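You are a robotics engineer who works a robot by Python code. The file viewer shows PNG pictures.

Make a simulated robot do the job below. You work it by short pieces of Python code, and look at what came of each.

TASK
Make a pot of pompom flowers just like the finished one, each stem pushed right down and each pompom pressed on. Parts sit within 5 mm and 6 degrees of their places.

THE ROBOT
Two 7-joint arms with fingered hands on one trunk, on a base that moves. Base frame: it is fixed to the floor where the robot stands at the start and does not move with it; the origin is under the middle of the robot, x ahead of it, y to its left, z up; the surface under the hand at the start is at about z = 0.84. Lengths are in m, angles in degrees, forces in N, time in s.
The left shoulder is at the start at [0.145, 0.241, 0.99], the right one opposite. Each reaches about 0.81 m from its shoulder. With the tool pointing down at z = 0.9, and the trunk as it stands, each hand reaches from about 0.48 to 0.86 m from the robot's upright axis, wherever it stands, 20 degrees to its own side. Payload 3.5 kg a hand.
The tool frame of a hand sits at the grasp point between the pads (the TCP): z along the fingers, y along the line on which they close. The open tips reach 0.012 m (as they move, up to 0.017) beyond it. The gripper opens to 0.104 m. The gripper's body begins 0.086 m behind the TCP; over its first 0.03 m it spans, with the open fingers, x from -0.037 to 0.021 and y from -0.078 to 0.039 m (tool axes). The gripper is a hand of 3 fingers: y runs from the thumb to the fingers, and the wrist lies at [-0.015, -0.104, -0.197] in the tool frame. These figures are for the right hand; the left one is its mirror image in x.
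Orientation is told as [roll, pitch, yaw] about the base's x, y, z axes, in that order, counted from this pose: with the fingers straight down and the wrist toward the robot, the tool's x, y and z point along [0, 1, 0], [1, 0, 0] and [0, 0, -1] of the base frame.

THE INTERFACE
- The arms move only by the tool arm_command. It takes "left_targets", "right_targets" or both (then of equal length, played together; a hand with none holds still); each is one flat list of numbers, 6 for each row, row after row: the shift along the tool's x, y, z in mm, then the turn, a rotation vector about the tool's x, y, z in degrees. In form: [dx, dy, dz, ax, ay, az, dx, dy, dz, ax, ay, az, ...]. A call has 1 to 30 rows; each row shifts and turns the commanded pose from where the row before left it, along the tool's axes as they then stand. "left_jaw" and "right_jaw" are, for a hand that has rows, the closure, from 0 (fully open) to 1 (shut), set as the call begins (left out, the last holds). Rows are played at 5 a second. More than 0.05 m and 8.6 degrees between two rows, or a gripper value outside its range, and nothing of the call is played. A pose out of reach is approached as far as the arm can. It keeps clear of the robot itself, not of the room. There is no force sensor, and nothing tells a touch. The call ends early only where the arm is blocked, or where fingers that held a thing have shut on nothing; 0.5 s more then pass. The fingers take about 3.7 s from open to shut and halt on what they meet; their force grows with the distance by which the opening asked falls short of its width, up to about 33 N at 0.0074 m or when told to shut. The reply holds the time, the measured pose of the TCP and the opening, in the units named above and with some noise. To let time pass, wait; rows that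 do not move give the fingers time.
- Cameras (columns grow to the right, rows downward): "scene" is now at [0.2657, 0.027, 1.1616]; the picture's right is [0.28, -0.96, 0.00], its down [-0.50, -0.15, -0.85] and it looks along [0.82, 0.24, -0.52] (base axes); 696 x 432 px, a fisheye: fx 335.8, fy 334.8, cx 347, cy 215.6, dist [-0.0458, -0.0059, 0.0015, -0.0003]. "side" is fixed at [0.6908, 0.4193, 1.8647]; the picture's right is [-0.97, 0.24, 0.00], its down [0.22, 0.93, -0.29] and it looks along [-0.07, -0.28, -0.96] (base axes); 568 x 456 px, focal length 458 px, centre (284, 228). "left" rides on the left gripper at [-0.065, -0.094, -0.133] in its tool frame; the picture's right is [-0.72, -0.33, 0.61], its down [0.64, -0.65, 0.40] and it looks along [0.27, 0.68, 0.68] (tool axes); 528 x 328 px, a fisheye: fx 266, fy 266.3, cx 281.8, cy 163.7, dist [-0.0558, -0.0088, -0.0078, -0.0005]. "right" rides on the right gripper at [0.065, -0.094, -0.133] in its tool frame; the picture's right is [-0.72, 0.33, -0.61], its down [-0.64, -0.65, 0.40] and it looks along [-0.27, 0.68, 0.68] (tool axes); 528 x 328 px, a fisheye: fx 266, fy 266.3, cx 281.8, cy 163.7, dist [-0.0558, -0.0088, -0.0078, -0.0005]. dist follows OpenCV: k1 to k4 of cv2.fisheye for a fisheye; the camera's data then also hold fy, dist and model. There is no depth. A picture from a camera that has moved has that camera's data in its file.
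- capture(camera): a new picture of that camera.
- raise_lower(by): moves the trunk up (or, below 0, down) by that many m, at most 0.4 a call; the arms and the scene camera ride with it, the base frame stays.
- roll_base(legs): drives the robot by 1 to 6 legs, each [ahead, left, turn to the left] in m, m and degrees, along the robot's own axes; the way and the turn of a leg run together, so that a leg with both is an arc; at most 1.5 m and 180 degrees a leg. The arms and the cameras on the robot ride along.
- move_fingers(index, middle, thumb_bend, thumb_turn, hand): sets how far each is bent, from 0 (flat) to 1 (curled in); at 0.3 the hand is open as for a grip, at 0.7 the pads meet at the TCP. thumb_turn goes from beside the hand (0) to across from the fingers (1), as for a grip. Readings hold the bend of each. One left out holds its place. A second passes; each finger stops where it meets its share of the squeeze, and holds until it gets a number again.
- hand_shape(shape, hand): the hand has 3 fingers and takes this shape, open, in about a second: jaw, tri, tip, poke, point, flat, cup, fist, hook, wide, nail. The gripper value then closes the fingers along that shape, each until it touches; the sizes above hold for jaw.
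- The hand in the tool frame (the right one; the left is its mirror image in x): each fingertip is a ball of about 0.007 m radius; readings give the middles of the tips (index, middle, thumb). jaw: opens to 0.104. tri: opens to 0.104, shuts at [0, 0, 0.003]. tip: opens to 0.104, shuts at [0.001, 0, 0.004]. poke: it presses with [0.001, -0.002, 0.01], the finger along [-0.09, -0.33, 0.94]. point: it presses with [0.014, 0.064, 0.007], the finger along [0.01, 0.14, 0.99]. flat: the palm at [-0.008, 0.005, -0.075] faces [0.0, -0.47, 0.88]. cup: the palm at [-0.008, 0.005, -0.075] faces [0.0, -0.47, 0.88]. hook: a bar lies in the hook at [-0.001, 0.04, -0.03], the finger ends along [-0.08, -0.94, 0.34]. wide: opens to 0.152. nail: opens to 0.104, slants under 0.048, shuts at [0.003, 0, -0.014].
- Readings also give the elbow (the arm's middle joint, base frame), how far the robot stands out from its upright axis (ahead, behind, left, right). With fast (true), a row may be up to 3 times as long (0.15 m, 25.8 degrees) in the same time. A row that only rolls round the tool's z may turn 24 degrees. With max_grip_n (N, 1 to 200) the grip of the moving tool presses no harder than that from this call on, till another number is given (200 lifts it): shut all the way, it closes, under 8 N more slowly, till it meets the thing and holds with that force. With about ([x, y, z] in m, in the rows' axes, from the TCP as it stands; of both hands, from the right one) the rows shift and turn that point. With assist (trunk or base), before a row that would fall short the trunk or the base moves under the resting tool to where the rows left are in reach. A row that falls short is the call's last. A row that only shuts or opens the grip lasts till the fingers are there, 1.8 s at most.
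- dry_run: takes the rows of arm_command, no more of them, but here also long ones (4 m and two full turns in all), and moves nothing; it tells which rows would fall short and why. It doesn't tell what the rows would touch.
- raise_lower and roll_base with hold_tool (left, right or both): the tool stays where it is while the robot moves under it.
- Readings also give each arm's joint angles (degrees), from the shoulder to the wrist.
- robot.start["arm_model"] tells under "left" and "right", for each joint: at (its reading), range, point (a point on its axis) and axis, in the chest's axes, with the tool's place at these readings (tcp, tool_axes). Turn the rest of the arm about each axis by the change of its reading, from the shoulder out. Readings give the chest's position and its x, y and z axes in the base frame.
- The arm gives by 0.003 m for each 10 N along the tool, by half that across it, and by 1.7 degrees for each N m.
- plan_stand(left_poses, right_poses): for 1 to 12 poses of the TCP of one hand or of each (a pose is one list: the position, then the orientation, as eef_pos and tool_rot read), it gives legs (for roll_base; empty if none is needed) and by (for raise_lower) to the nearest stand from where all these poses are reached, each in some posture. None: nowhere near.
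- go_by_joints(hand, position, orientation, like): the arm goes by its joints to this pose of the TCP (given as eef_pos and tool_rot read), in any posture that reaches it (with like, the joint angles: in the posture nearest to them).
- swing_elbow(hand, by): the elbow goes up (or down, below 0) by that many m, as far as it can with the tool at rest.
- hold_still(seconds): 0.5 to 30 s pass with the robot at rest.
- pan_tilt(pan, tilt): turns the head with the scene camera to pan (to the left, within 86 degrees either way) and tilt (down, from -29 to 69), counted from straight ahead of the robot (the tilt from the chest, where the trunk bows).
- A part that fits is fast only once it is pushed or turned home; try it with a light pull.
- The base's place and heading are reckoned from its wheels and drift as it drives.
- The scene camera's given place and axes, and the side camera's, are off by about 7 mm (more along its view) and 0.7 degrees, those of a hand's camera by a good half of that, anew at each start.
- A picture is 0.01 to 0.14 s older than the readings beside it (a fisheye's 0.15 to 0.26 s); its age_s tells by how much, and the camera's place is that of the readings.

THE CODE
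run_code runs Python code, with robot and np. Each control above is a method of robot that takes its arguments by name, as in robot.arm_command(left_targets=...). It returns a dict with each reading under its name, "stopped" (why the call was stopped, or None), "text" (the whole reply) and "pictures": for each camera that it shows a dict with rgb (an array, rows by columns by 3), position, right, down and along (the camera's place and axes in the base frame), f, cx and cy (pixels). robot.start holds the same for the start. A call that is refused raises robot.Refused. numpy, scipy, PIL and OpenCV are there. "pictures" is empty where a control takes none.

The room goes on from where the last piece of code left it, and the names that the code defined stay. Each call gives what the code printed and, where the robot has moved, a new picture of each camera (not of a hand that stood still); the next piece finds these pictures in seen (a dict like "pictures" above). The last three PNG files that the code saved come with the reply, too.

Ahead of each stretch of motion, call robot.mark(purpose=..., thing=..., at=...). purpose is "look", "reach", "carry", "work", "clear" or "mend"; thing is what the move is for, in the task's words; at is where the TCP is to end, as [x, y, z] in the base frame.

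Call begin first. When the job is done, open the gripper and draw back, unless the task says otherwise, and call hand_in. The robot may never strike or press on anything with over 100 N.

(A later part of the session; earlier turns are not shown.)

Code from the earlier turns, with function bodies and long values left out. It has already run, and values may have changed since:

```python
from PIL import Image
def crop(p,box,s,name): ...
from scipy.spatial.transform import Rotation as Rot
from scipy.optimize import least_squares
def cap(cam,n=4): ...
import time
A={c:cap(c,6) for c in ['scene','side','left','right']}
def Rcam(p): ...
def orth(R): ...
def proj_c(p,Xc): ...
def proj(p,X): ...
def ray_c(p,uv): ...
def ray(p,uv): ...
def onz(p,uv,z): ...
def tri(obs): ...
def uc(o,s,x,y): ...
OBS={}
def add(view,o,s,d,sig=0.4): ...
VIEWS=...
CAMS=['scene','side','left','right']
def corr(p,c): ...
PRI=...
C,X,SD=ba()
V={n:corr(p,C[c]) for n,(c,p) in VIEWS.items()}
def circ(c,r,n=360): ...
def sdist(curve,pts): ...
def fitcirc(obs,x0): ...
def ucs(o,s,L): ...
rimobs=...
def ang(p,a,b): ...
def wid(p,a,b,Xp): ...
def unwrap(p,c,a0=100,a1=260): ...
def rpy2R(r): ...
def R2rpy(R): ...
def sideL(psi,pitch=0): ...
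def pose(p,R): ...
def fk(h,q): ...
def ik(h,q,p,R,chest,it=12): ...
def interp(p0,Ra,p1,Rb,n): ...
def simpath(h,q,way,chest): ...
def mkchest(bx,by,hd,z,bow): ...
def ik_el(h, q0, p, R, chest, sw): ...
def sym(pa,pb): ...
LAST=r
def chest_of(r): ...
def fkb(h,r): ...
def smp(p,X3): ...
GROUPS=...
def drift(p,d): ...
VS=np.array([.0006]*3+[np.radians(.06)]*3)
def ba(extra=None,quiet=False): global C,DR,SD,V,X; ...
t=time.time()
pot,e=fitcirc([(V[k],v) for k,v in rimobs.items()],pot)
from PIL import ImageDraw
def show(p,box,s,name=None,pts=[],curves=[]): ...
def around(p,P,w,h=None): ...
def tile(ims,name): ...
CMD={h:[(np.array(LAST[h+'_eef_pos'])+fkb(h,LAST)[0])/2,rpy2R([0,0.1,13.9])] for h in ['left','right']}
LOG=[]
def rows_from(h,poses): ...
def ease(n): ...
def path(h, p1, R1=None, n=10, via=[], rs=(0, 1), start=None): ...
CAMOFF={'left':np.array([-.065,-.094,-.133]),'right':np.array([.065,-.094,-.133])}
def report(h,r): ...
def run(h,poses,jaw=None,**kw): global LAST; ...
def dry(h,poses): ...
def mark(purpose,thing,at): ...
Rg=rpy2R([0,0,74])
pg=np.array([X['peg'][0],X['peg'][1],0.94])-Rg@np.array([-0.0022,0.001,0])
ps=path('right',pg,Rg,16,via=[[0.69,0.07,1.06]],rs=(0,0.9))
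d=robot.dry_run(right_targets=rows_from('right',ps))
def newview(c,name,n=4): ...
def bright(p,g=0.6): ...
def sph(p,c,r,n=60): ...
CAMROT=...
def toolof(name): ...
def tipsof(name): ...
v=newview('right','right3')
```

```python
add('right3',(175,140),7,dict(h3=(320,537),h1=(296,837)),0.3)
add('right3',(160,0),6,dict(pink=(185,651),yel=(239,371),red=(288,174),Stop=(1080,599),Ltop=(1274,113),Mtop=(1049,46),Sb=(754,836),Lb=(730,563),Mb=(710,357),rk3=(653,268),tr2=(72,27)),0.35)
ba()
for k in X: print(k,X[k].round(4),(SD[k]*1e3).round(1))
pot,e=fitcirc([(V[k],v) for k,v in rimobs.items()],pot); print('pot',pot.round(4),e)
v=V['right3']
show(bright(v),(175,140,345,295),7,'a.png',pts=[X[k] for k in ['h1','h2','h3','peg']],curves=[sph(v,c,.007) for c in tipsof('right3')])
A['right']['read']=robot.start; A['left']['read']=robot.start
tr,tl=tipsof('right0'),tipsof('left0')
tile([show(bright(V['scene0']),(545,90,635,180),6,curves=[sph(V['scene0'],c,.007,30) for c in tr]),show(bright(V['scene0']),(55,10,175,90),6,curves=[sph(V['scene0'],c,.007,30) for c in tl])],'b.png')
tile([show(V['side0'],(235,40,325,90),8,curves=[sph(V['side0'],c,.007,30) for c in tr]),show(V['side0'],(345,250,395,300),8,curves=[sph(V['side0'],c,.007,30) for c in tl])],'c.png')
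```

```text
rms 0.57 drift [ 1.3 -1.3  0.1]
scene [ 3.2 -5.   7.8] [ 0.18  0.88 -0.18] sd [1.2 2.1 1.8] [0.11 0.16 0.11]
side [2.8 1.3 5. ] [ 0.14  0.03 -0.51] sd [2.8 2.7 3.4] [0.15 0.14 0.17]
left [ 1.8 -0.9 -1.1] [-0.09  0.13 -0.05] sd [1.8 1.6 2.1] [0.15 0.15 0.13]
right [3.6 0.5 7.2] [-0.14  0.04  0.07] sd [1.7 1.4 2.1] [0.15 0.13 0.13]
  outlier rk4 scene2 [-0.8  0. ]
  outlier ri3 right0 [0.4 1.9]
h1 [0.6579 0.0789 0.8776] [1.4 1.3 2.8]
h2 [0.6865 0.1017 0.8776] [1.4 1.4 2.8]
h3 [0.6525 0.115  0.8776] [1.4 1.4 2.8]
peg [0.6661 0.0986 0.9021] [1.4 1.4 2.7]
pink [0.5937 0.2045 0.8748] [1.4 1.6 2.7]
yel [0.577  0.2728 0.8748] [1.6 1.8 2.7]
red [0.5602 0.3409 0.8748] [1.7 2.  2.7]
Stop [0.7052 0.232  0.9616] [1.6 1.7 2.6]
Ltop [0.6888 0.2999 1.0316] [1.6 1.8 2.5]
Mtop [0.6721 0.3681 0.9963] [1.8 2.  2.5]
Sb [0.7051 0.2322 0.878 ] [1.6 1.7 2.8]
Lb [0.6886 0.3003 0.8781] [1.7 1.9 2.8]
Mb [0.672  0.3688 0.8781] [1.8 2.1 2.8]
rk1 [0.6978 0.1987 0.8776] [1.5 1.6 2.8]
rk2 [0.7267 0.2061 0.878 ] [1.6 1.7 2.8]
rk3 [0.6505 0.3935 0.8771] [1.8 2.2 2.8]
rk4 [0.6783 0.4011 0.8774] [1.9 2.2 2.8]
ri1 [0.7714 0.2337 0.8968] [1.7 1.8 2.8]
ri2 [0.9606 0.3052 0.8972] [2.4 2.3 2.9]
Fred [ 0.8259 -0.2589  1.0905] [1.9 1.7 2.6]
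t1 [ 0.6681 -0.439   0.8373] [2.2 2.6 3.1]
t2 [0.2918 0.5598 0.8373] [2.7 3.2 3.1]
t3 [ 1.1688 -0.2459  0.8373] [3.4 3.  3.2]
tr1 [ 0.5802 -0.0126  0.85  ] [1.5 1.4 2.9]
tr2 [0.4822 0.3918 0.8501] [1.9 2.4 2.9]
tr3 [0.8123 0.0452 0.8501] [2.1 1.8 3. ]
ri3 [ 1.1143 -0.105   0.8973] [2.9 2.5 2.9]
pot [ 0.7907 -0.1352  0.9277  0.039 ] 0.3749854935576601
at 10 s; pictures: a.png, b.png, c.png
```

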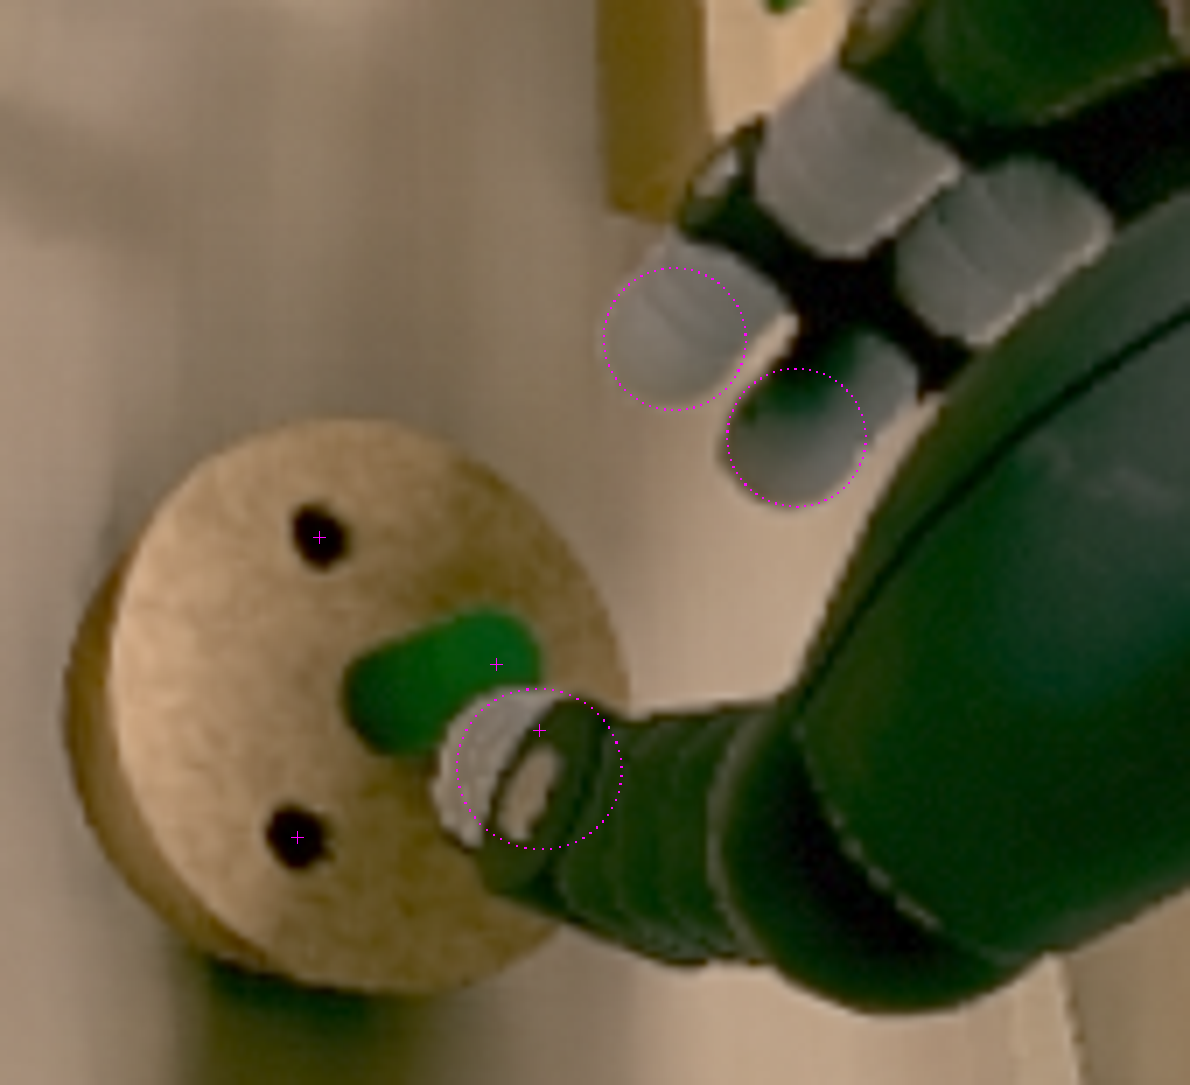

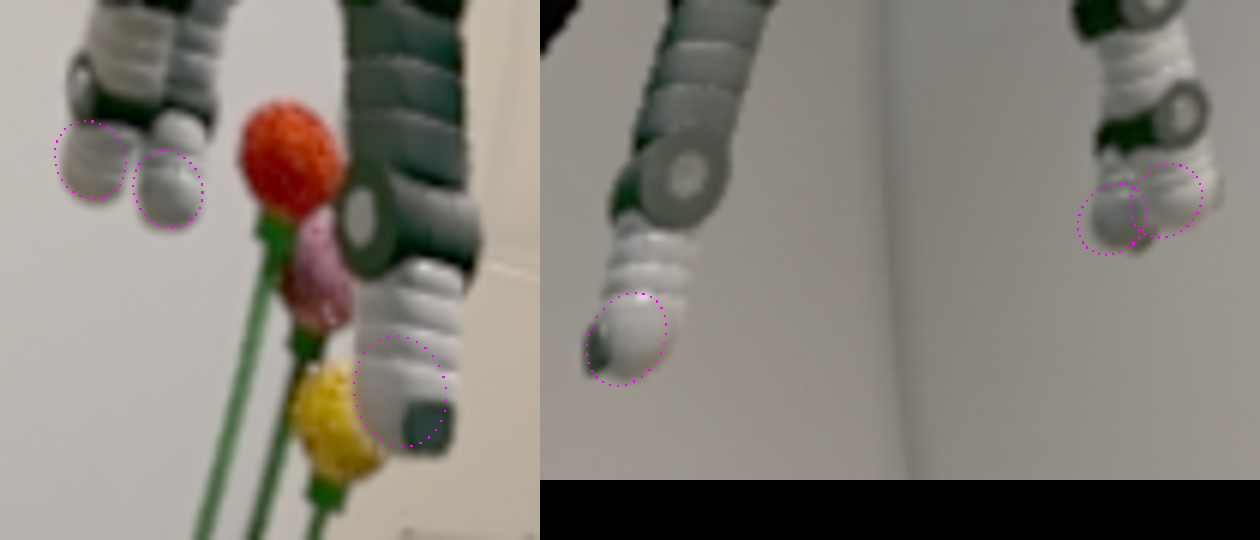

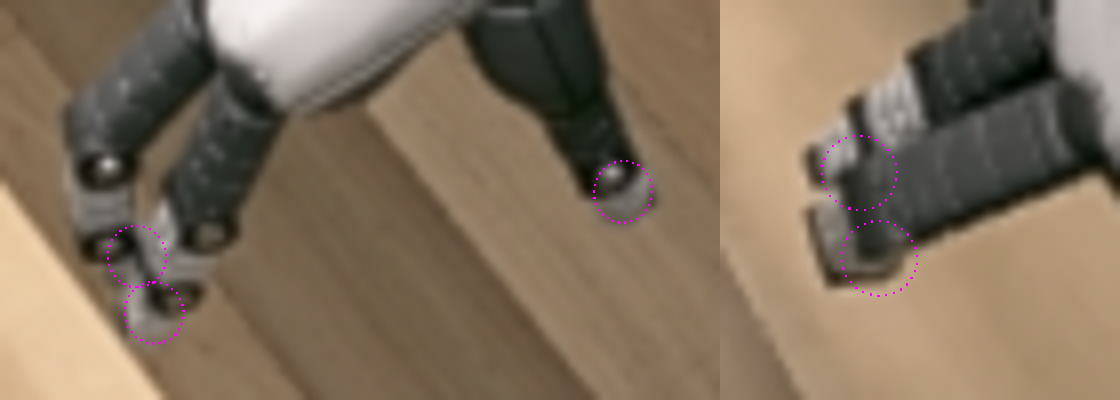

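```python
PRI['left'][2]=PRI['right'][2]=.006; PRI['scene'][2]=PRI['side'][2]=.01
TIPO=[]  # (cam, nominal picture, X, uv, sigma)
for T,xy in zip(tipsof('right3'),[(672,335),(791,440),(522,772)]): TIPO.append(('right',VIEWS['right3'][1],T,uc((175,140),7,*xy),1.3))
for T,xy in zip(tr,[(96,165),(171,192),(408,396)]): TIPO.append(('scene',A['scene'],T,uc((545,90),6,*xy),1.5))
for T,xy in zip(tl,[(632,196),(583,214),(95,334)]): TIPO.append(('scene',A['scene'],T,uc((55,10),6,*xy),1.5))
def extra(Cc,Xd): return np.concatenate([(proj(corr(p,Cc[c]),T)[0]-uv)/s for c,p,T,uv,s in TIPO])
ba(extra)
for k in ['h1','h2','h3','peg','pink','Sb','Mb','t1']: print(k,X[k].round(4),(SD[k]*1e3).round(1))
pot,e=fitcirc([(V[k],v) for k,v in rimobs.items()],pot); print('pot',pot.round(4),e)
ql=corr(A['left'],C['left']); qr=corr(A['right'],C['right'])
tile([show(bright(ql),(225,125,350,320),5,curves=[sph(ql,c,.007) for c in tl]),show(bright(qr),(205,125,330,320),5,curves=[sph(qr,c,.007) for c in tr])],'a.png')
```

```text
rms 0.56 drift [ 1.3 -0.8  0.2]
scene [ 3.1 -5.5  8.6] [ 0.19  0.87 -0.22] sd [1.  0.8 0.8] [0.11 0.13 0.08]
side [2.5 1.7 5. ] [ 0.15 -0.   -0.54] sd [2.5 2.5 2.9] [0.15 0.14 0.15]
left [ 1.5 -1.2 -0.5] [-0.09  0.11 -0.08] sd [1.3 1.1 1.2] [0.14 0.15 0.12]
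right [4.7 0.2 8. ] [-0.12 -0.01  0.04] sd [0.6 0.7 1.1] [0.14 0.12 0.11]
  outlier rk4 scene2 [-0.8 -0. ]
  outlier ri3 right0 [0.5 1.9]
h1 [0.6588 0.0794 0.8775] [0.9 0.8 1.5]
h2 [0.6873 0.1023 0.8776] [1.  0.9 1.5]
h3 [0.6534 0.1156 0.8775] [0.9 0.9 1.5]
peg [0.6669 0.0992 0.902 ] [1.  0.9 1.4]
pink [0.5945 0.205  0.8747] [0.9 1.2 1.4]
Sb [0.7059 0.2329 0.8779] [1.1 1.2 1.5]
Mb [0.6727 0.3694 0.878 ] [1.2 1.7 1.5]
t1 [ 0.6694 -0.4386  0.8372] [2.  2.4 2. ]
pot [ 0.7917 -0.1346  0.9277  0.039 ] 0.3686678201127252
at 10 s; pictures: a.png
```

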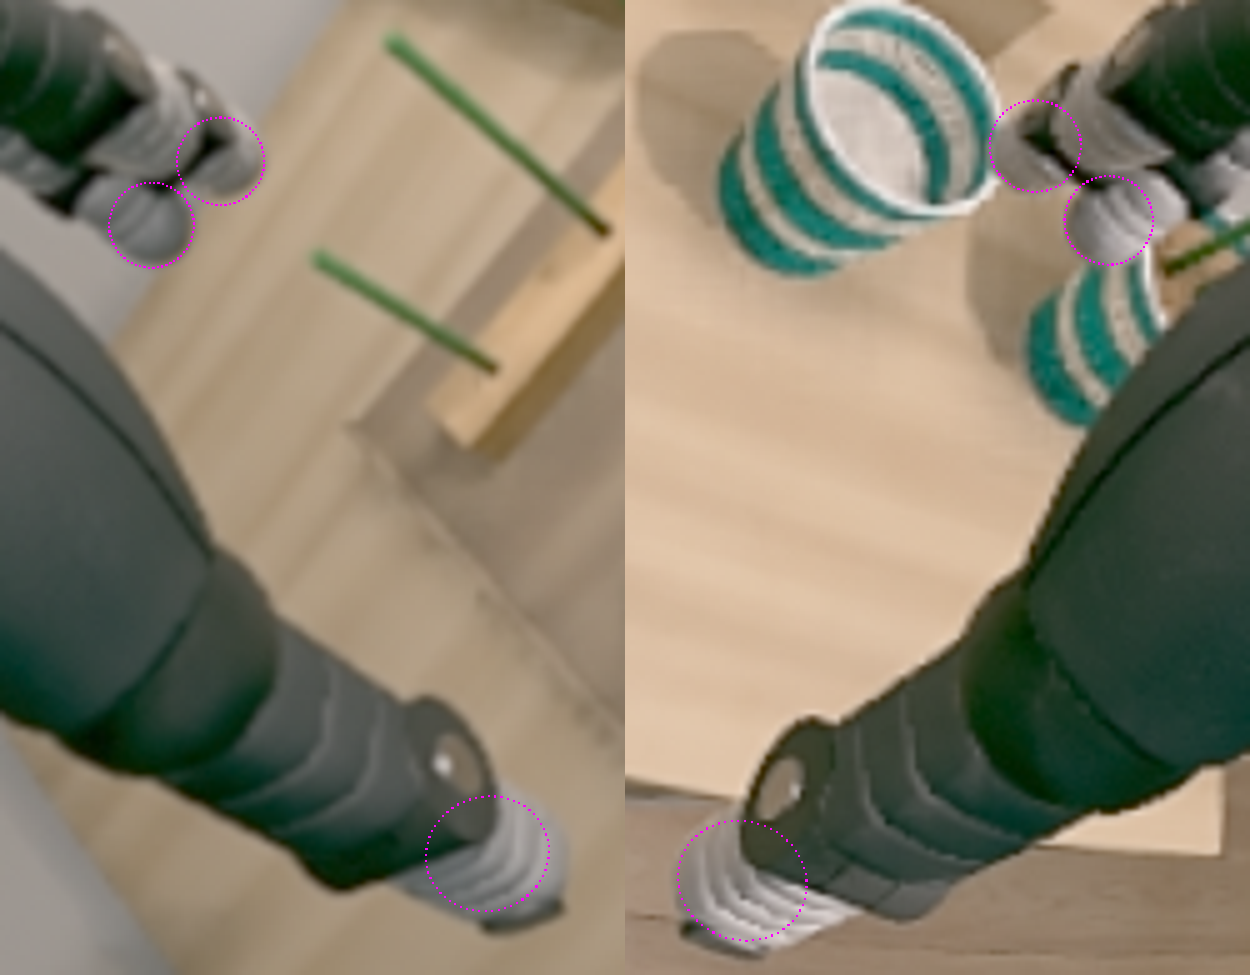

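```python
CMD['right']=[CMD['right'][0]+np.array([-0.6,0.4,-0.8])*1e-3,toolof('right3')[1]]
pc=(X['h1']+X['h2']+X['h3'])/3
pg=np.array([pc[0],pc[1],0.8955])-Rg@np.array([-0.0022,0.001,0])
mark('reach','cork plug',pg)
r=run('right',path('right',pg,Rg,6,via=[pg+[0,0,0.025]]),jaw=0.74)
def still(h,n=1): return [(CMD[h][0].copy(),CMD[h][1].copy()) for _ in range(n)]
v=newview('right','right4')
r=run('right',still('right',1),jaw=1.0,max_grip_n=20)
v2=newview('right','right5')
tile([show(bright(q),(195,150,335,290),5,pts=[X[k] for k in ['h1','h2','h3','peg']],curves=[sph(q,c,.007,30) for c in tipsof(n)]+[circ(pc,0.035,60)]) for q,n in [(v,'right4'),(v2,'right5')]],'a.png')
```

```text
t 11.2 right stopped=None cmd [0.6641 0.0988 0.8955] | eef-cmd [-0.9  1.   0.5] fk-cmd [-2.  -0.3 -0.6]
   rot err [0.15 0.16 0.  ] open 0.0276 q [76.8, 2.4, -89.4, 85.8, 53.1, -54.7, 29.2] elbow [0.659, -0.2853, 1.1143] chest [0.3087, -0.1409, 1.2157]
   tips [[0.0054, 0.0217, 0.0037], [-0.0116, 0.0207, 0.0039], [-0.0015, -0.021, 0.0032]]
right4 cam-cmd [-0.3 -1.1  0.7]
t 12.9 right stopped=None cmd [0.6641 0.0988 0.8955] | eef-cmd [-0.8  1.1  0.4] fk-cmd [-1.8  0.1 -0.3]
   rot err [0.22 0.04 0.  ] open 0.0071 q [76.8, 2.4, -89.4, 85.8, 53.0, -54.6, 29.2] elbow [0.659, -0.2853, 1.1143] chest [0.3086, -0.1409, 1.2157]
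   tips [[0.0065, 0.006, 0.0039], [-0.0114, 0.0082, 0.0039], [0.0002, -0.0108, 0.0017]]
right5 cam-cmd [-0.4 -1.1  0.5]
at 13 s; pictures: scene, right, side, a.png
```

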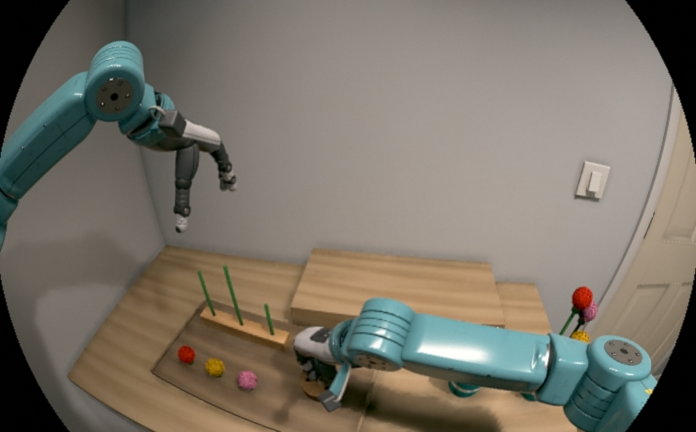

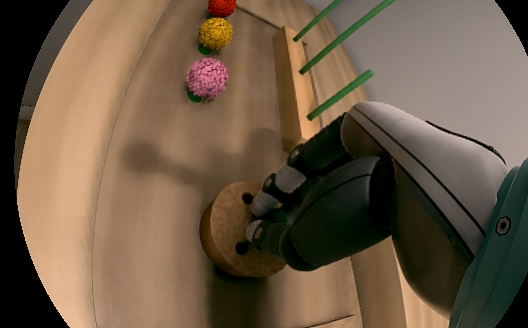

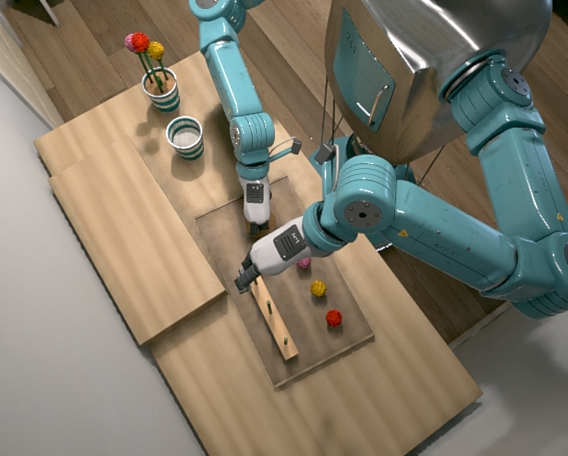

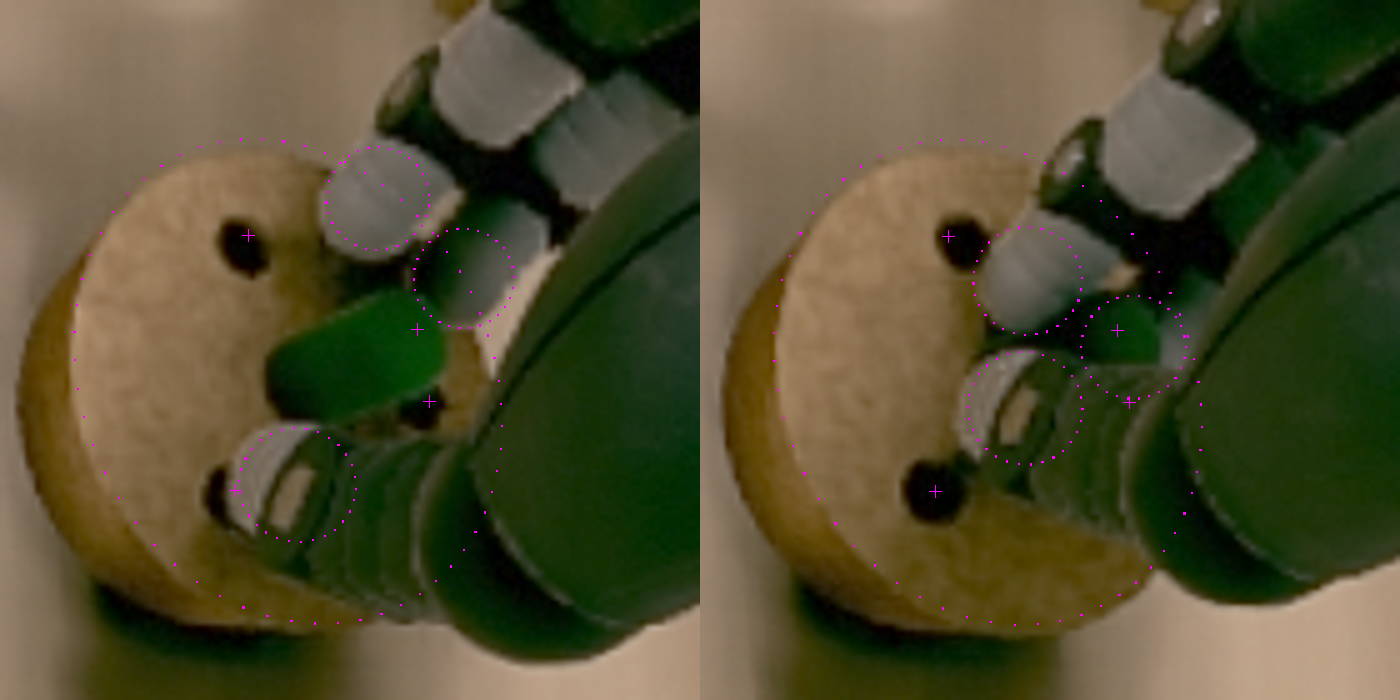

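```python
def dark_centroid(p,uv,rad,frac=0.5):
    g=p.get('rgbf',p['rgb']).astype(float)[...,0]; uv=np.array(uv,float)
    yy,xx=np.mgrid[:g.shape[0],:g.shape[1]]
    for _ in range(5):
        d=np.hypot(xx-uv[0],yy-uv[1]); m=d<rad; bg=np.median(g[(d>=rad)&(d<rad+1.5)]); lo=g[m].min()
        w=np.clip((bg-g)/(bg-lo),0,1); w=np.clip((w-0.25)/0.45,0,1)*m; uv=np.array([(w*xx).sum(),(w*yy).sum()])/w.sum()
    return uv
a3=onz(v,uc((195,150),5,244,246),pc[2]); b3=onz(v2,uc((195,150),5,262,243),pc[2]); b1=onz(v2,uc((195,150),5,234,492),pc[2])
sh=X['h3']-a3; b3+=sh; b1+=sh
d0=X['h3']-X['h1']; d1=b3-b1; dth=np.degrees(np.arctan2(d1[1],d1[0])-np.arctan2(d0[1],d0[0]))
pc2=(b1+b3)/2+Rot.from_euler('z',dth,degrees=True).apply(pc-(X['h1']+X['h3'])/2)
print(sh,dth,np.linalg.norm(d1),pc2-pc)
a0=np.degrees(np.arctan2(*(X['h3']-pc)[1::-1])); turn=91.9-(a0+dth); print(a0,turn)
off=Rg.T@(pc2-CMD['right'][0]); print(off)
Rp=rpy2R([0,0,74+turn]); pp=np.array([pot[0],pot[1],0.972])-Rp@off
p0=CMD['right'][0]
ps=path('right',pp,Rp,20,via=[p0+[0,0,0.09],p0+[0.02,-0.03,0.14],pp+[-0.01,0.02,0.04]],rs=(0.1,0.9))
d=robot.dry_run(right_targets=rows_from('right',ps)); print(d['text'])
if 'every row is in reach' in d['text']:
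    mark('carry','cork plug',pp); r=run('right',ps)
    v=newview('right','right6'); s=newview('side','side6'); sc=newview('scene','scene6')
    pcn=CMD['right'][0]+Rp@off
    cs=[circ(pot[:3],pot[3],60),circ(pcn,0.035,60)]
    show(bright(v),(170,150,335,305),7,'a.png',curves=cs)
    tile([show(s,around(s,pot[:3],40),8,curves=cs),show(bright(sc),around(sc,pot[:3],45),7,curves=cs)],'b.png')
```

```text
[ 3.74883212e-04  1.90332581e-03 -1.55405933e-05] -3.871768045047234 0.036286801132744566 [ 1.49604792e-03  1.07464830e-03 -5.09519236e-06]
128.5596418402768 -32.78787379522957
[-0.00334188  0.00244538  0.01795226]
every row is in reach
right fingertips at the last pose, as now bent (base frame): [[0.787, -0.125, 0.986], [0.801, -0.137, 0.985], [0.779, -0.141, 0.987]]
t 15.2 right stopped=stopped in row 10 (right hand): the held thing left the tool; the commanded pose is now the measured one cmd [ 0.7876 -0.1337  0.99  ] | eef-cmd [-78.2 148.6  21.1] fk-cmd [-78.9 148.5  21.1]
   rot err [ 0.86 -0.07 16.69] open 0.0 q [86.4, 17.4, -79.8, 104.7, 56.9, -70.8, 44.0] elbow [0.685, -0.3636, 1.1649] chest [0.3085, -0.1413, 1.2167]
   tips [[0.0063, 0.003, 0.0049], [-0.011, 0.002, 0.0038], [0.0003, -0.0056, 0.0015]]
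clock: 15.2
left_eef_pos: [0.6614, 0.2674, 1.1785]
left_tool_rot: [0.0, 0.0, 13.9]
left_opening: 0.1038
left_shape: jaw
left_bend: [0.3, 0.3, 0.3, 0.97]
left_fingertips: [[-0.0058, 0.0581, 0.003], [0.0107, 0.0588, 0.0037], [0.0002, -0.0586, 0.0022]]
left_joint angles: [123.7, 67.5, -89.8, 113.8, 82.8, -83.2, 46.7]
left_elbow: [0.3282, 0.3883, 1.2803]
right_eef_pos: [0.7094, 0.0149, 1.0111]
right_tool_rot: [0.5, -0.7, 57.9]
right_opening: 0.0
right_shape: jaw
right_bend: [0.71, 0.71, 0.7, 1.0]
right_fingertips: [[0.0063, 0.003, 0.0049], [-0.011, 0.002, 0.0038], [0.0003, -0.0056, 0.0015]]
right_joint angles: [86.4, 17.4, -79.8, 104.7, 56.9, -70.8, 44.0]
right_elbow: [0.685, -0.3636, 1.1649]
right joints allow a turn about the tool's z of: [130.0, -120.0]
trunk travel left (down, up): [-0.312, 0.443]
robot x, y, heading: [0.2677, -0.1519, 13.9]
stands out: [0.559, 0.24, 0.573, 0.361]
chest position: [0.3085, -0.1413, 1.2167]
chest axes: [[0.9639, 0.2385, -0.1182], [-0.2401, 0.9707, 0.0003], [0.1148, 0.0281, 0.993]]
head pan, tilt: [16.2, 31.5]
stopped in row 10 (right hand): the held thing left the tool; the commanded pose is now the measured one
right6 cam-cmd [-68.6 114.2  19.7]
at 15 s; pictures: scene, right, side, a.png, b.png
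```

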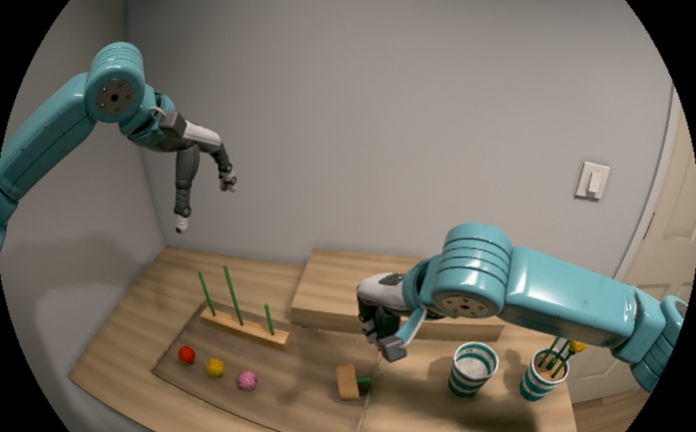

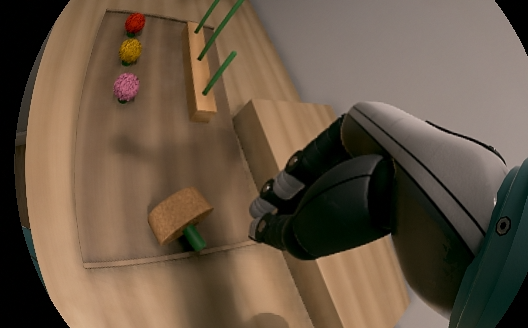

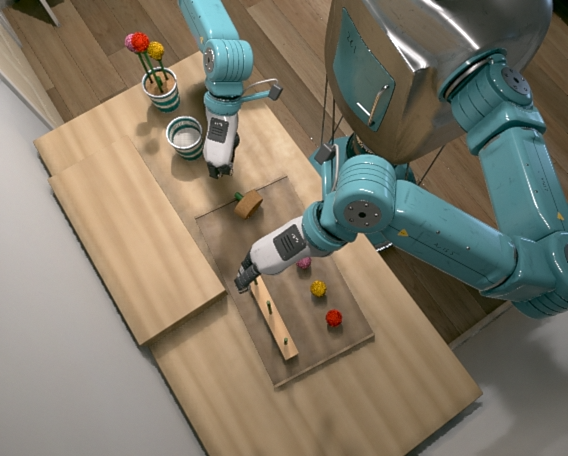

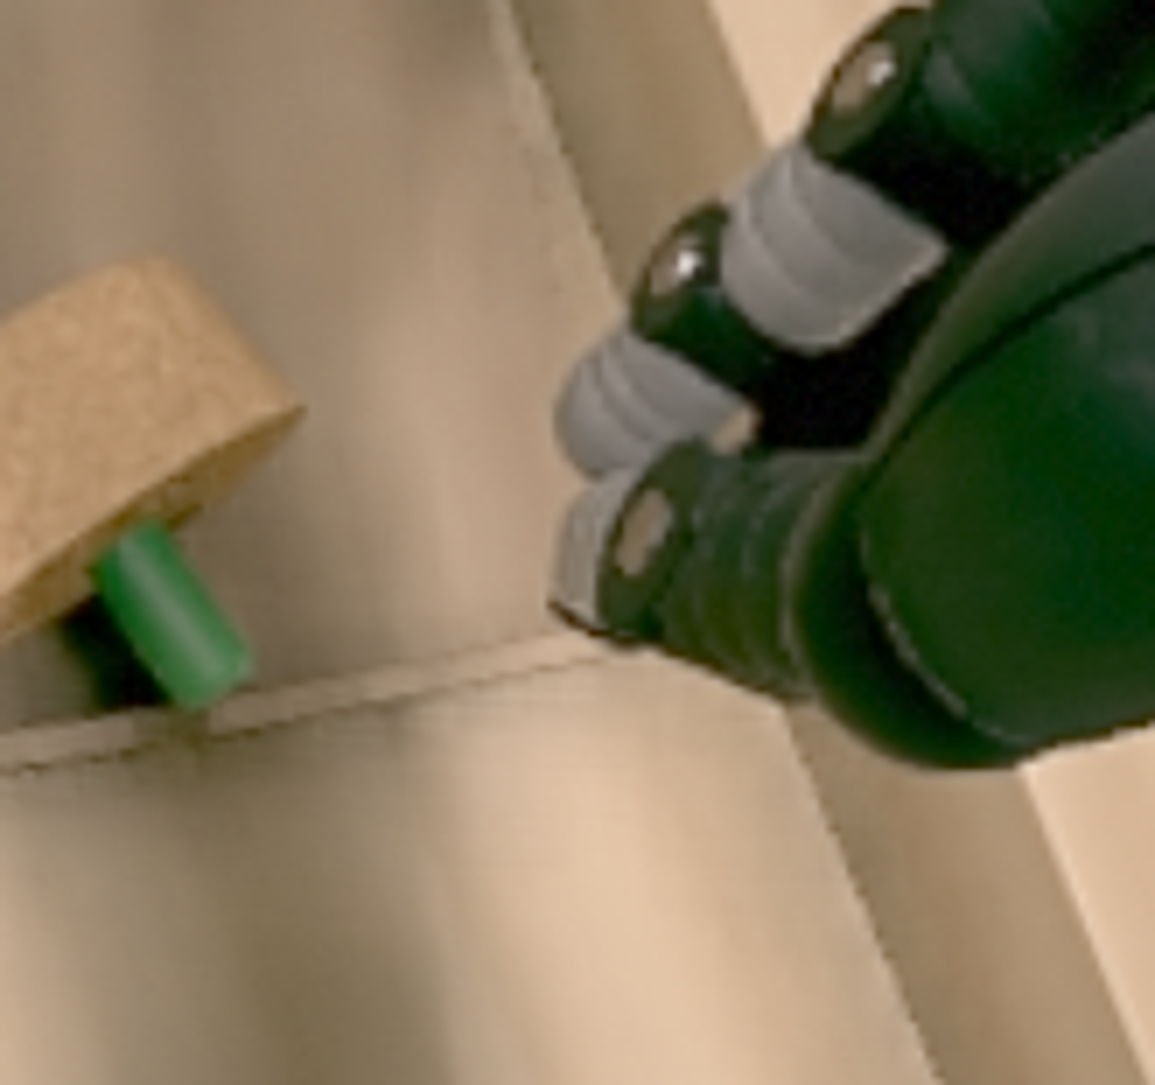

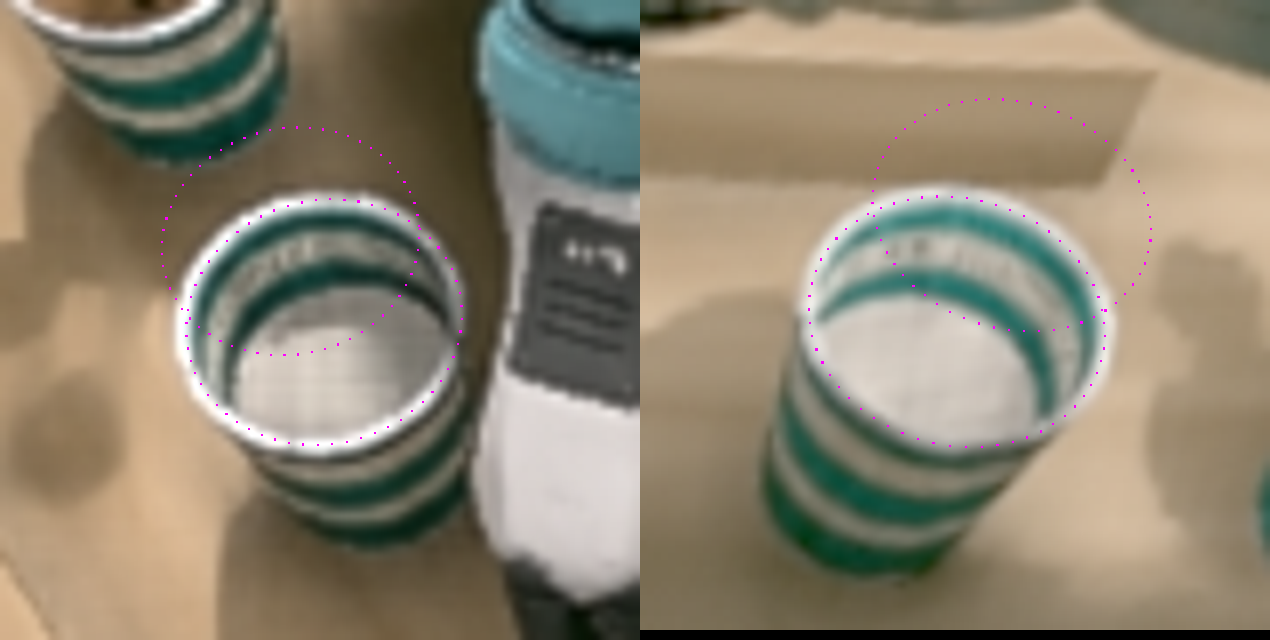

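```python
def rebase(h,name=None):
    r=LAST; ps=[np.array(r[h+'_eef_pos']),fkb(h,r)[0]]; R=rpy2R(r[h+'_tool_rot'])
    if name: t,R=toolof(name); ps.append(t)
    CMD[h]=[np.mean(ps,0),R]; print('rebased',np.round(ps,4),R2rpy(R).round(2))
v=newview('right','right7'); s=newview('side','side7'); sc=newview('scene','scene7'); l=newview('left','left7')
rebase('right','right7')
print([float(np.abs(VIEWS['right7'][1]['rgbf']-q['rgb'])[170:270,130:230].mean()) for q in VIEWS['right6'][1]['all']+VIEWS['right7'][1]['all']+[r['pictures'].get('right',seen['right'])]])
c0=tri([(v,(181,215)),(s,(248,205)),(sc,(347,383))]); print(c0); c0=c0[0]
bx=[around(q,c0,w) for q,w in [(v,50),(s,25),(sc,30),(l,30)]]; print(bx)
show(bright(v,.8),bx[0],10,'a.png')
tile([show(s,bx[1],12),show(bright(sc,.8),bx[2],10)],'b.png'); show(bright(l,.8),bx[3],10,'c.png')
```

```text
right7 cam-cmd [-68.6 114.2  19.7]
left7 cam-cmd [-1.9 -1.3  0.9]
rebased [[0.7094 0.0149 1.0111]
 [0.7088 0.0148 1.0111]
 [0.7104 0.0148 1.0103]] [ 0.47 -0.7  58.02]
[7.942108154296875, 2.766941785812378, 1.4467417001724243, 0.7286750078201294, 1.0832916498184204, 3.3743083477020264, 1.0570416450500488, 3.4021248817443848, 7.240224838256836]
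(array([0.69217834, 0.05267068, 0.8735026 ]), [array([-3.37, -1.32]), array([-2.59,  1.01]), array([ 3.56, -2.1 ])])
[[128, 164, 228, 264], [220, 181, 270, 231], [321, 351, 381, 411], [466, 156, 526, 216]]
at 15 s; pictures: a.png, b.png, c.png
```

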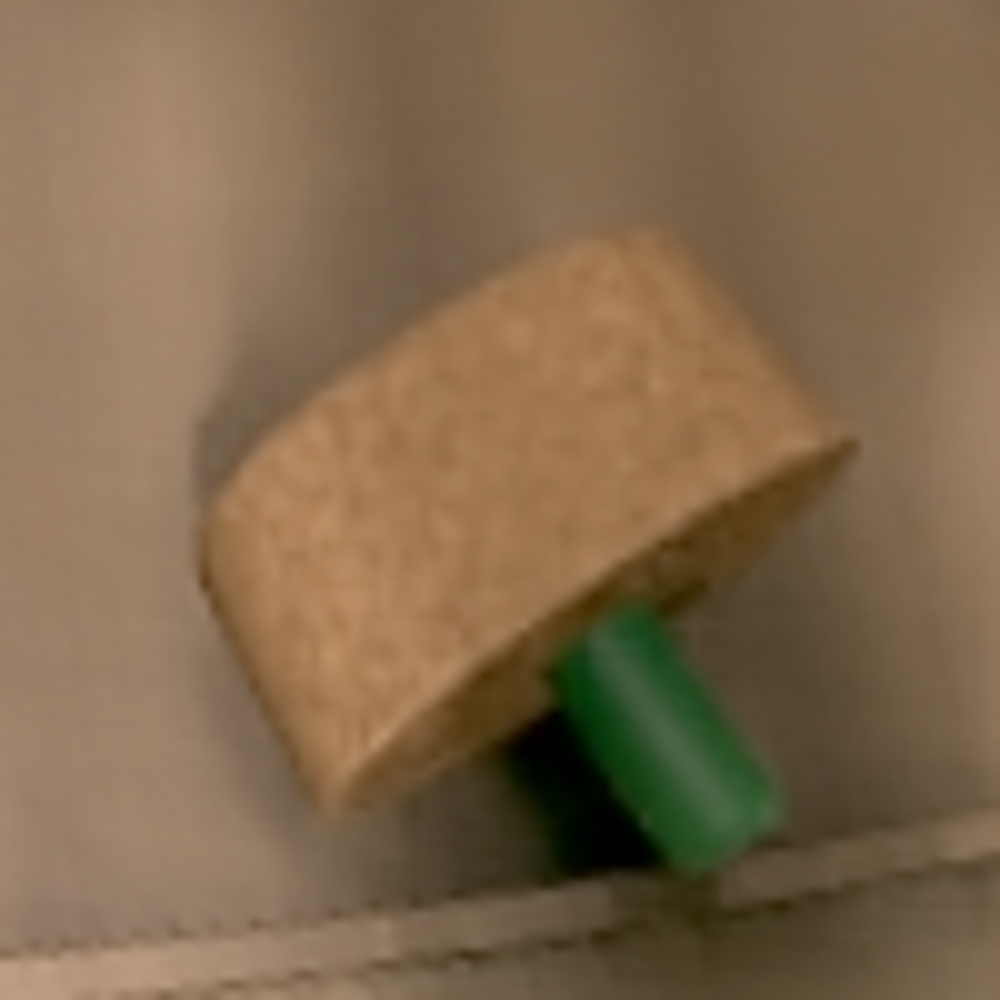

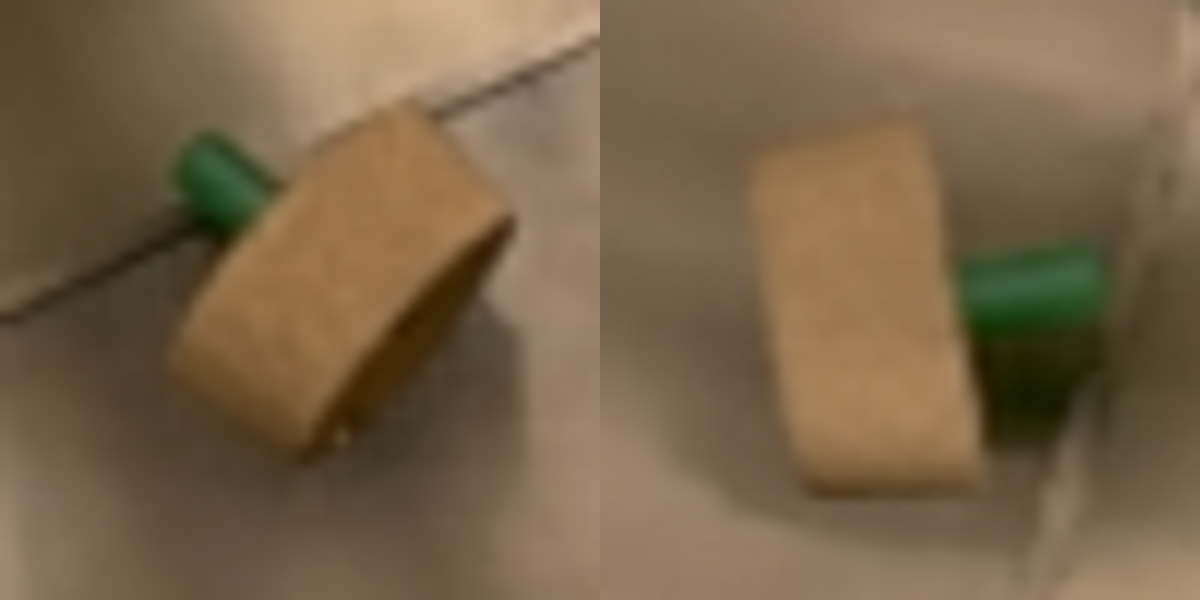

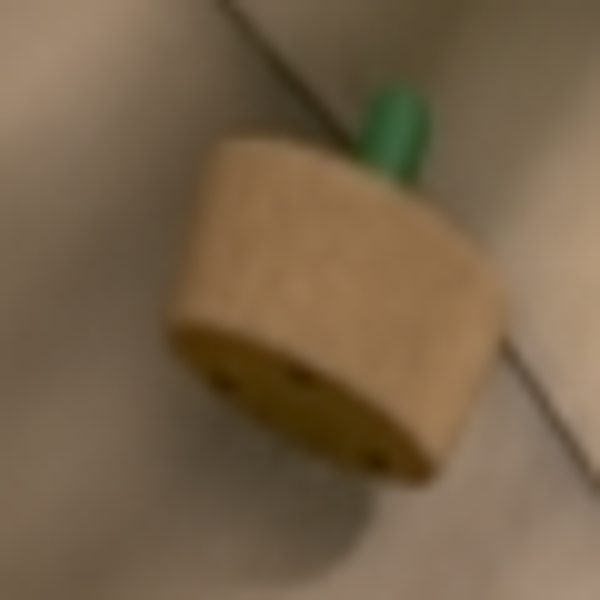

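```python
def frame(az,el):
    a=np.array([np.cos(az)*np.cos(el),np.sin(az)*np.cos(el),np.sin(el)]); u=np.array([-np.sin(az),np.cos(az),0]); return a,u,np.cross(a,u)
def circ3(c,u,w,r,n=360):
    t=np.linspace(0,2*np.pi,n,endpoint=False)[:,None]; return c+r*(u*np.cos(t)+w*np.sin(t))
E=[(v,(128,164),10,[(858,442),(335,815),(450,685),(560,595),(680,510),(780,462),(450,775),(760,540),(820,485)],[(203,540),(260,455),(400,335),(520,262),(630,226)],(735,835),1.5),
   (s,(220,181),12,[(168,358),(215,275),(310,165),(400,102)],[(300,462),(345,375),(420,285),(512,215),(470,295),(400,385)],(197,158),1),
   (sc,(321,351),10,[(322,125),(350,240),(385,485)],[(148,165),(165,310),(205,490)],(503,280),1),
   (l,(466,156),10,[(225,140),(300,143),(440,210),(503,290)],[(168,330),(250,335),(350,385),(437,470),(350,475),(250,425)],(400,100),.7)]
def f(x):
    a,u,w=frame(x[3],x[4]); out=[]
    for p,o,sg,T,B,pk,wt in E:
        out+=[wt*sdist(proj(p,circ3(x[:3],u,w,x[5])),ucs(o,sg,T)),wt*sdist(proj(p,circ3(x[:3]-a*x[7],u,w,x[6])),ucs(o,sg,B)),wt*(proj(p,x[:3]+a*.025)[0]-uc(o,sg,*pk))]
    return np.concatenate(out)
so=least_squares(f,[.695,.035,.882,np.radians(-65),.08,.035,.032,.03],x_scale=[.001]*3+[.03]*2+[.001]*3,loss='soft_l1'); xl=so.x
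print(xl[:3].round(4),np.degrees(xl[3:5]).round(1),xl[5:].round(4),np.sqrt(np.mean(so.fun**2)))
a,u,w=frame(xl[3],xl[4]); cb=xl[:3]-a*xl[7]
for xy in [(225,381),(300,372),(378,459)]:
    d=ray(l,uc((466,156),10,*xy))[0]; P=l['position']+d*((cb-l['position'])@a)/(d@a)-cb; print('hole',(P@u).round(4),(P@w).round(4),np.degrees(np.arctan2(P@w,P@u)).round(1))
hs=least_squares(lambda t:(proj(l,np.array([cb+.021*(u*np.cos(t[0]+k*2*np.pi/3)+w*np.sin(t[0]+k*2*np.pi/3)) for k in range(3)]))+t[1:]-ucs((466,156),10,[(225,381),(300,372),(378,459)])).ravel(),[-.5,0,0]); print(np.degrees(hs.x[0]),hs.x[1:],hs.fun.round(1))
cs=[circ3(xl[:3],u,w,xl[5],70),circ3(cb,u,w,xl[6],70),circ3(xl[:3]+a*.025,u,w,.006,20)]
tile([show(bright(v,.8),bx[0],6,curves=cs),show(s,bx[1],10,curves=cs),show(bright(sc,.8),bx[2],8,curves=cs)],'a.png')
def sideR(psi,pitch=0):
    a,b=np.radians([psi,pitch]); z=np.array([np.cos(a)*np.cos(b),np.sin(a)*np.cos(b),-np.sin(b)]); y=np.array([np.sin(a),-np.cos(a),0]); return np.stack([np.cross(y,z),y,z],1)
ch=chest_of(LAST); psi=np.degrees(xl[3])+180
for pit in (25,35):
    Rk=sideR(psi,pit); g=xl[:3]-a*.004
    simpath('right',LAST['right_joint angles'],[('pre',g-Rk[:,2]*.03+[0,0,.03],Rk),('grip',g,Rk)],ch)
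    dry('right',path('right',g,Rk,16))
```

```text
[0.7037 0.0396 0.8621] [-51.1   6.8] [0.044  0.0364 0.0317] 1.930000820361973
hole 0.0105 0.0011 6.0
hole -0.0039 0.0329 96.7
hole -0.0261 -0.0025 -174.6
-35.493652942505676 [3.14266876 0.0876393 ] [ 0.   0.3  0.   0.4 -0.  -0.7]
pre      [ 48.  24. -61.  82. 103. -32.  12.] err 0.000 elbow [ 0.6  -0.42  1.01] wrist [ 0.75 -0.19  0.97] zmin 1.01 wall -0.59 j6min 32
grip     [ 44.  19. -61.  75. 104. -30.   5.] err 0.000 elbow [ 0.59 -0.4   0.99] wrist [ 0.74 -0.17  0.93] zmin 0.99 wall -0.58 j6min 30
every row is in reach
right fingertips at the last pose, as now bent (base frame): [[0.7, 0.05, 0.866], [0.704, 0.043, 0.85], [0.696, 0.041, 0.861]]
pre      [ 55.  27. -69.  89.  84. -31.  32.] err 0.000 elbow [ 0.62 -0.43  1.03] wrist [ 0.74 -0.17  1.01] zmin 1.03 wall -0.59 j6min 31
grip     [ 51.  22. -70.  82.  84. -27.  26.] err 0.000 elbow [ 0.61 -0.4   1.01] wrist [ 0.73 -0.16  0.96] zmin 1.01 wall -0.59 j6min 27
every row is in reach
right fingertips at the last pose, as now bent (base frame): [[0.699, 0.05, 0.865], [0.705, 0.041, 0.851], [0.696, 0.041, 0.861]]
at 15 s; pictures: scene, side, a.png
```

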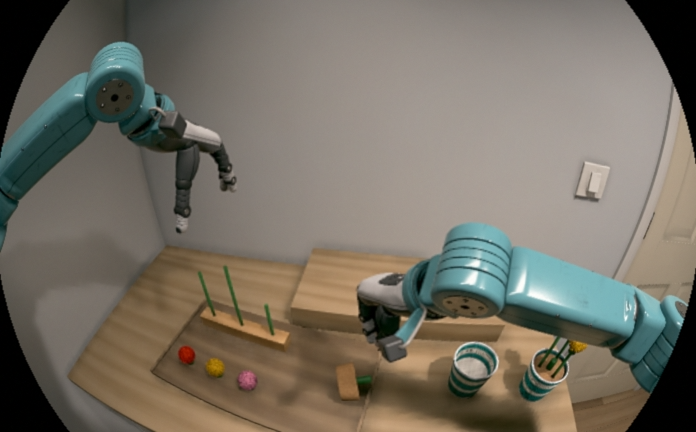

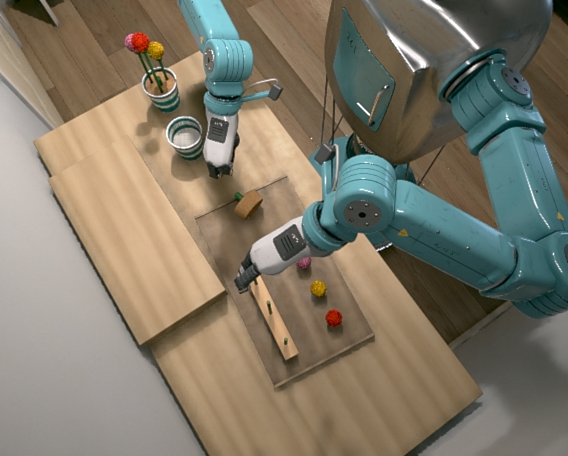

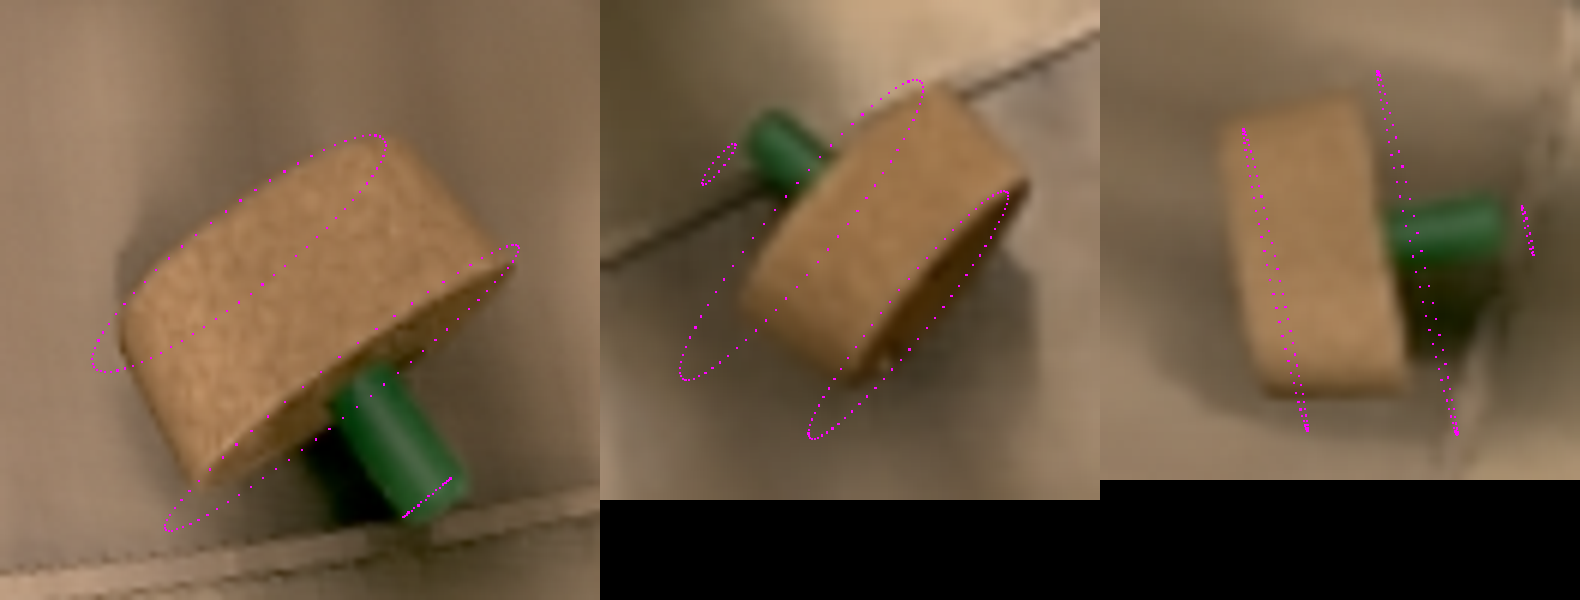

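```python
v=newview('right','right8'); s=newview('side','side8'); sc=newview('scene','scene8'); l=newview('left','left8')
st=[X[k] for k in X if k not in('h1','h2','h3','peg')]
print([q['age_s'] for q in VIEWS['right8'][1]['all']],v['position'],V['right7']['position'],sc['position'],V['scene2']['position'])
show(v,(70,0,290,290),4,'a.png',pts=st)
tile([show(sc,(165,255,400,420),4,pts=st),show(l,(320,130,528,328),4,pts=st)],'b.png')
```

```text
right8 cam-cmd [ 0.8 -0.  -0.5]
left8 cam-cmd [-1.9 -1.3  0.9]
[0.21, 0.21, 0.21, 0.21] [ 0.61390755 -0.02961434  1.14010234] [ 0.61390755 -0.02961434  1.14010234] [ 0.42502903 -0.08475388  1.39087548] [ 0.42693331 -0.08427162  1.38823262]
at 15 s; pictures: a.png, b.png
```

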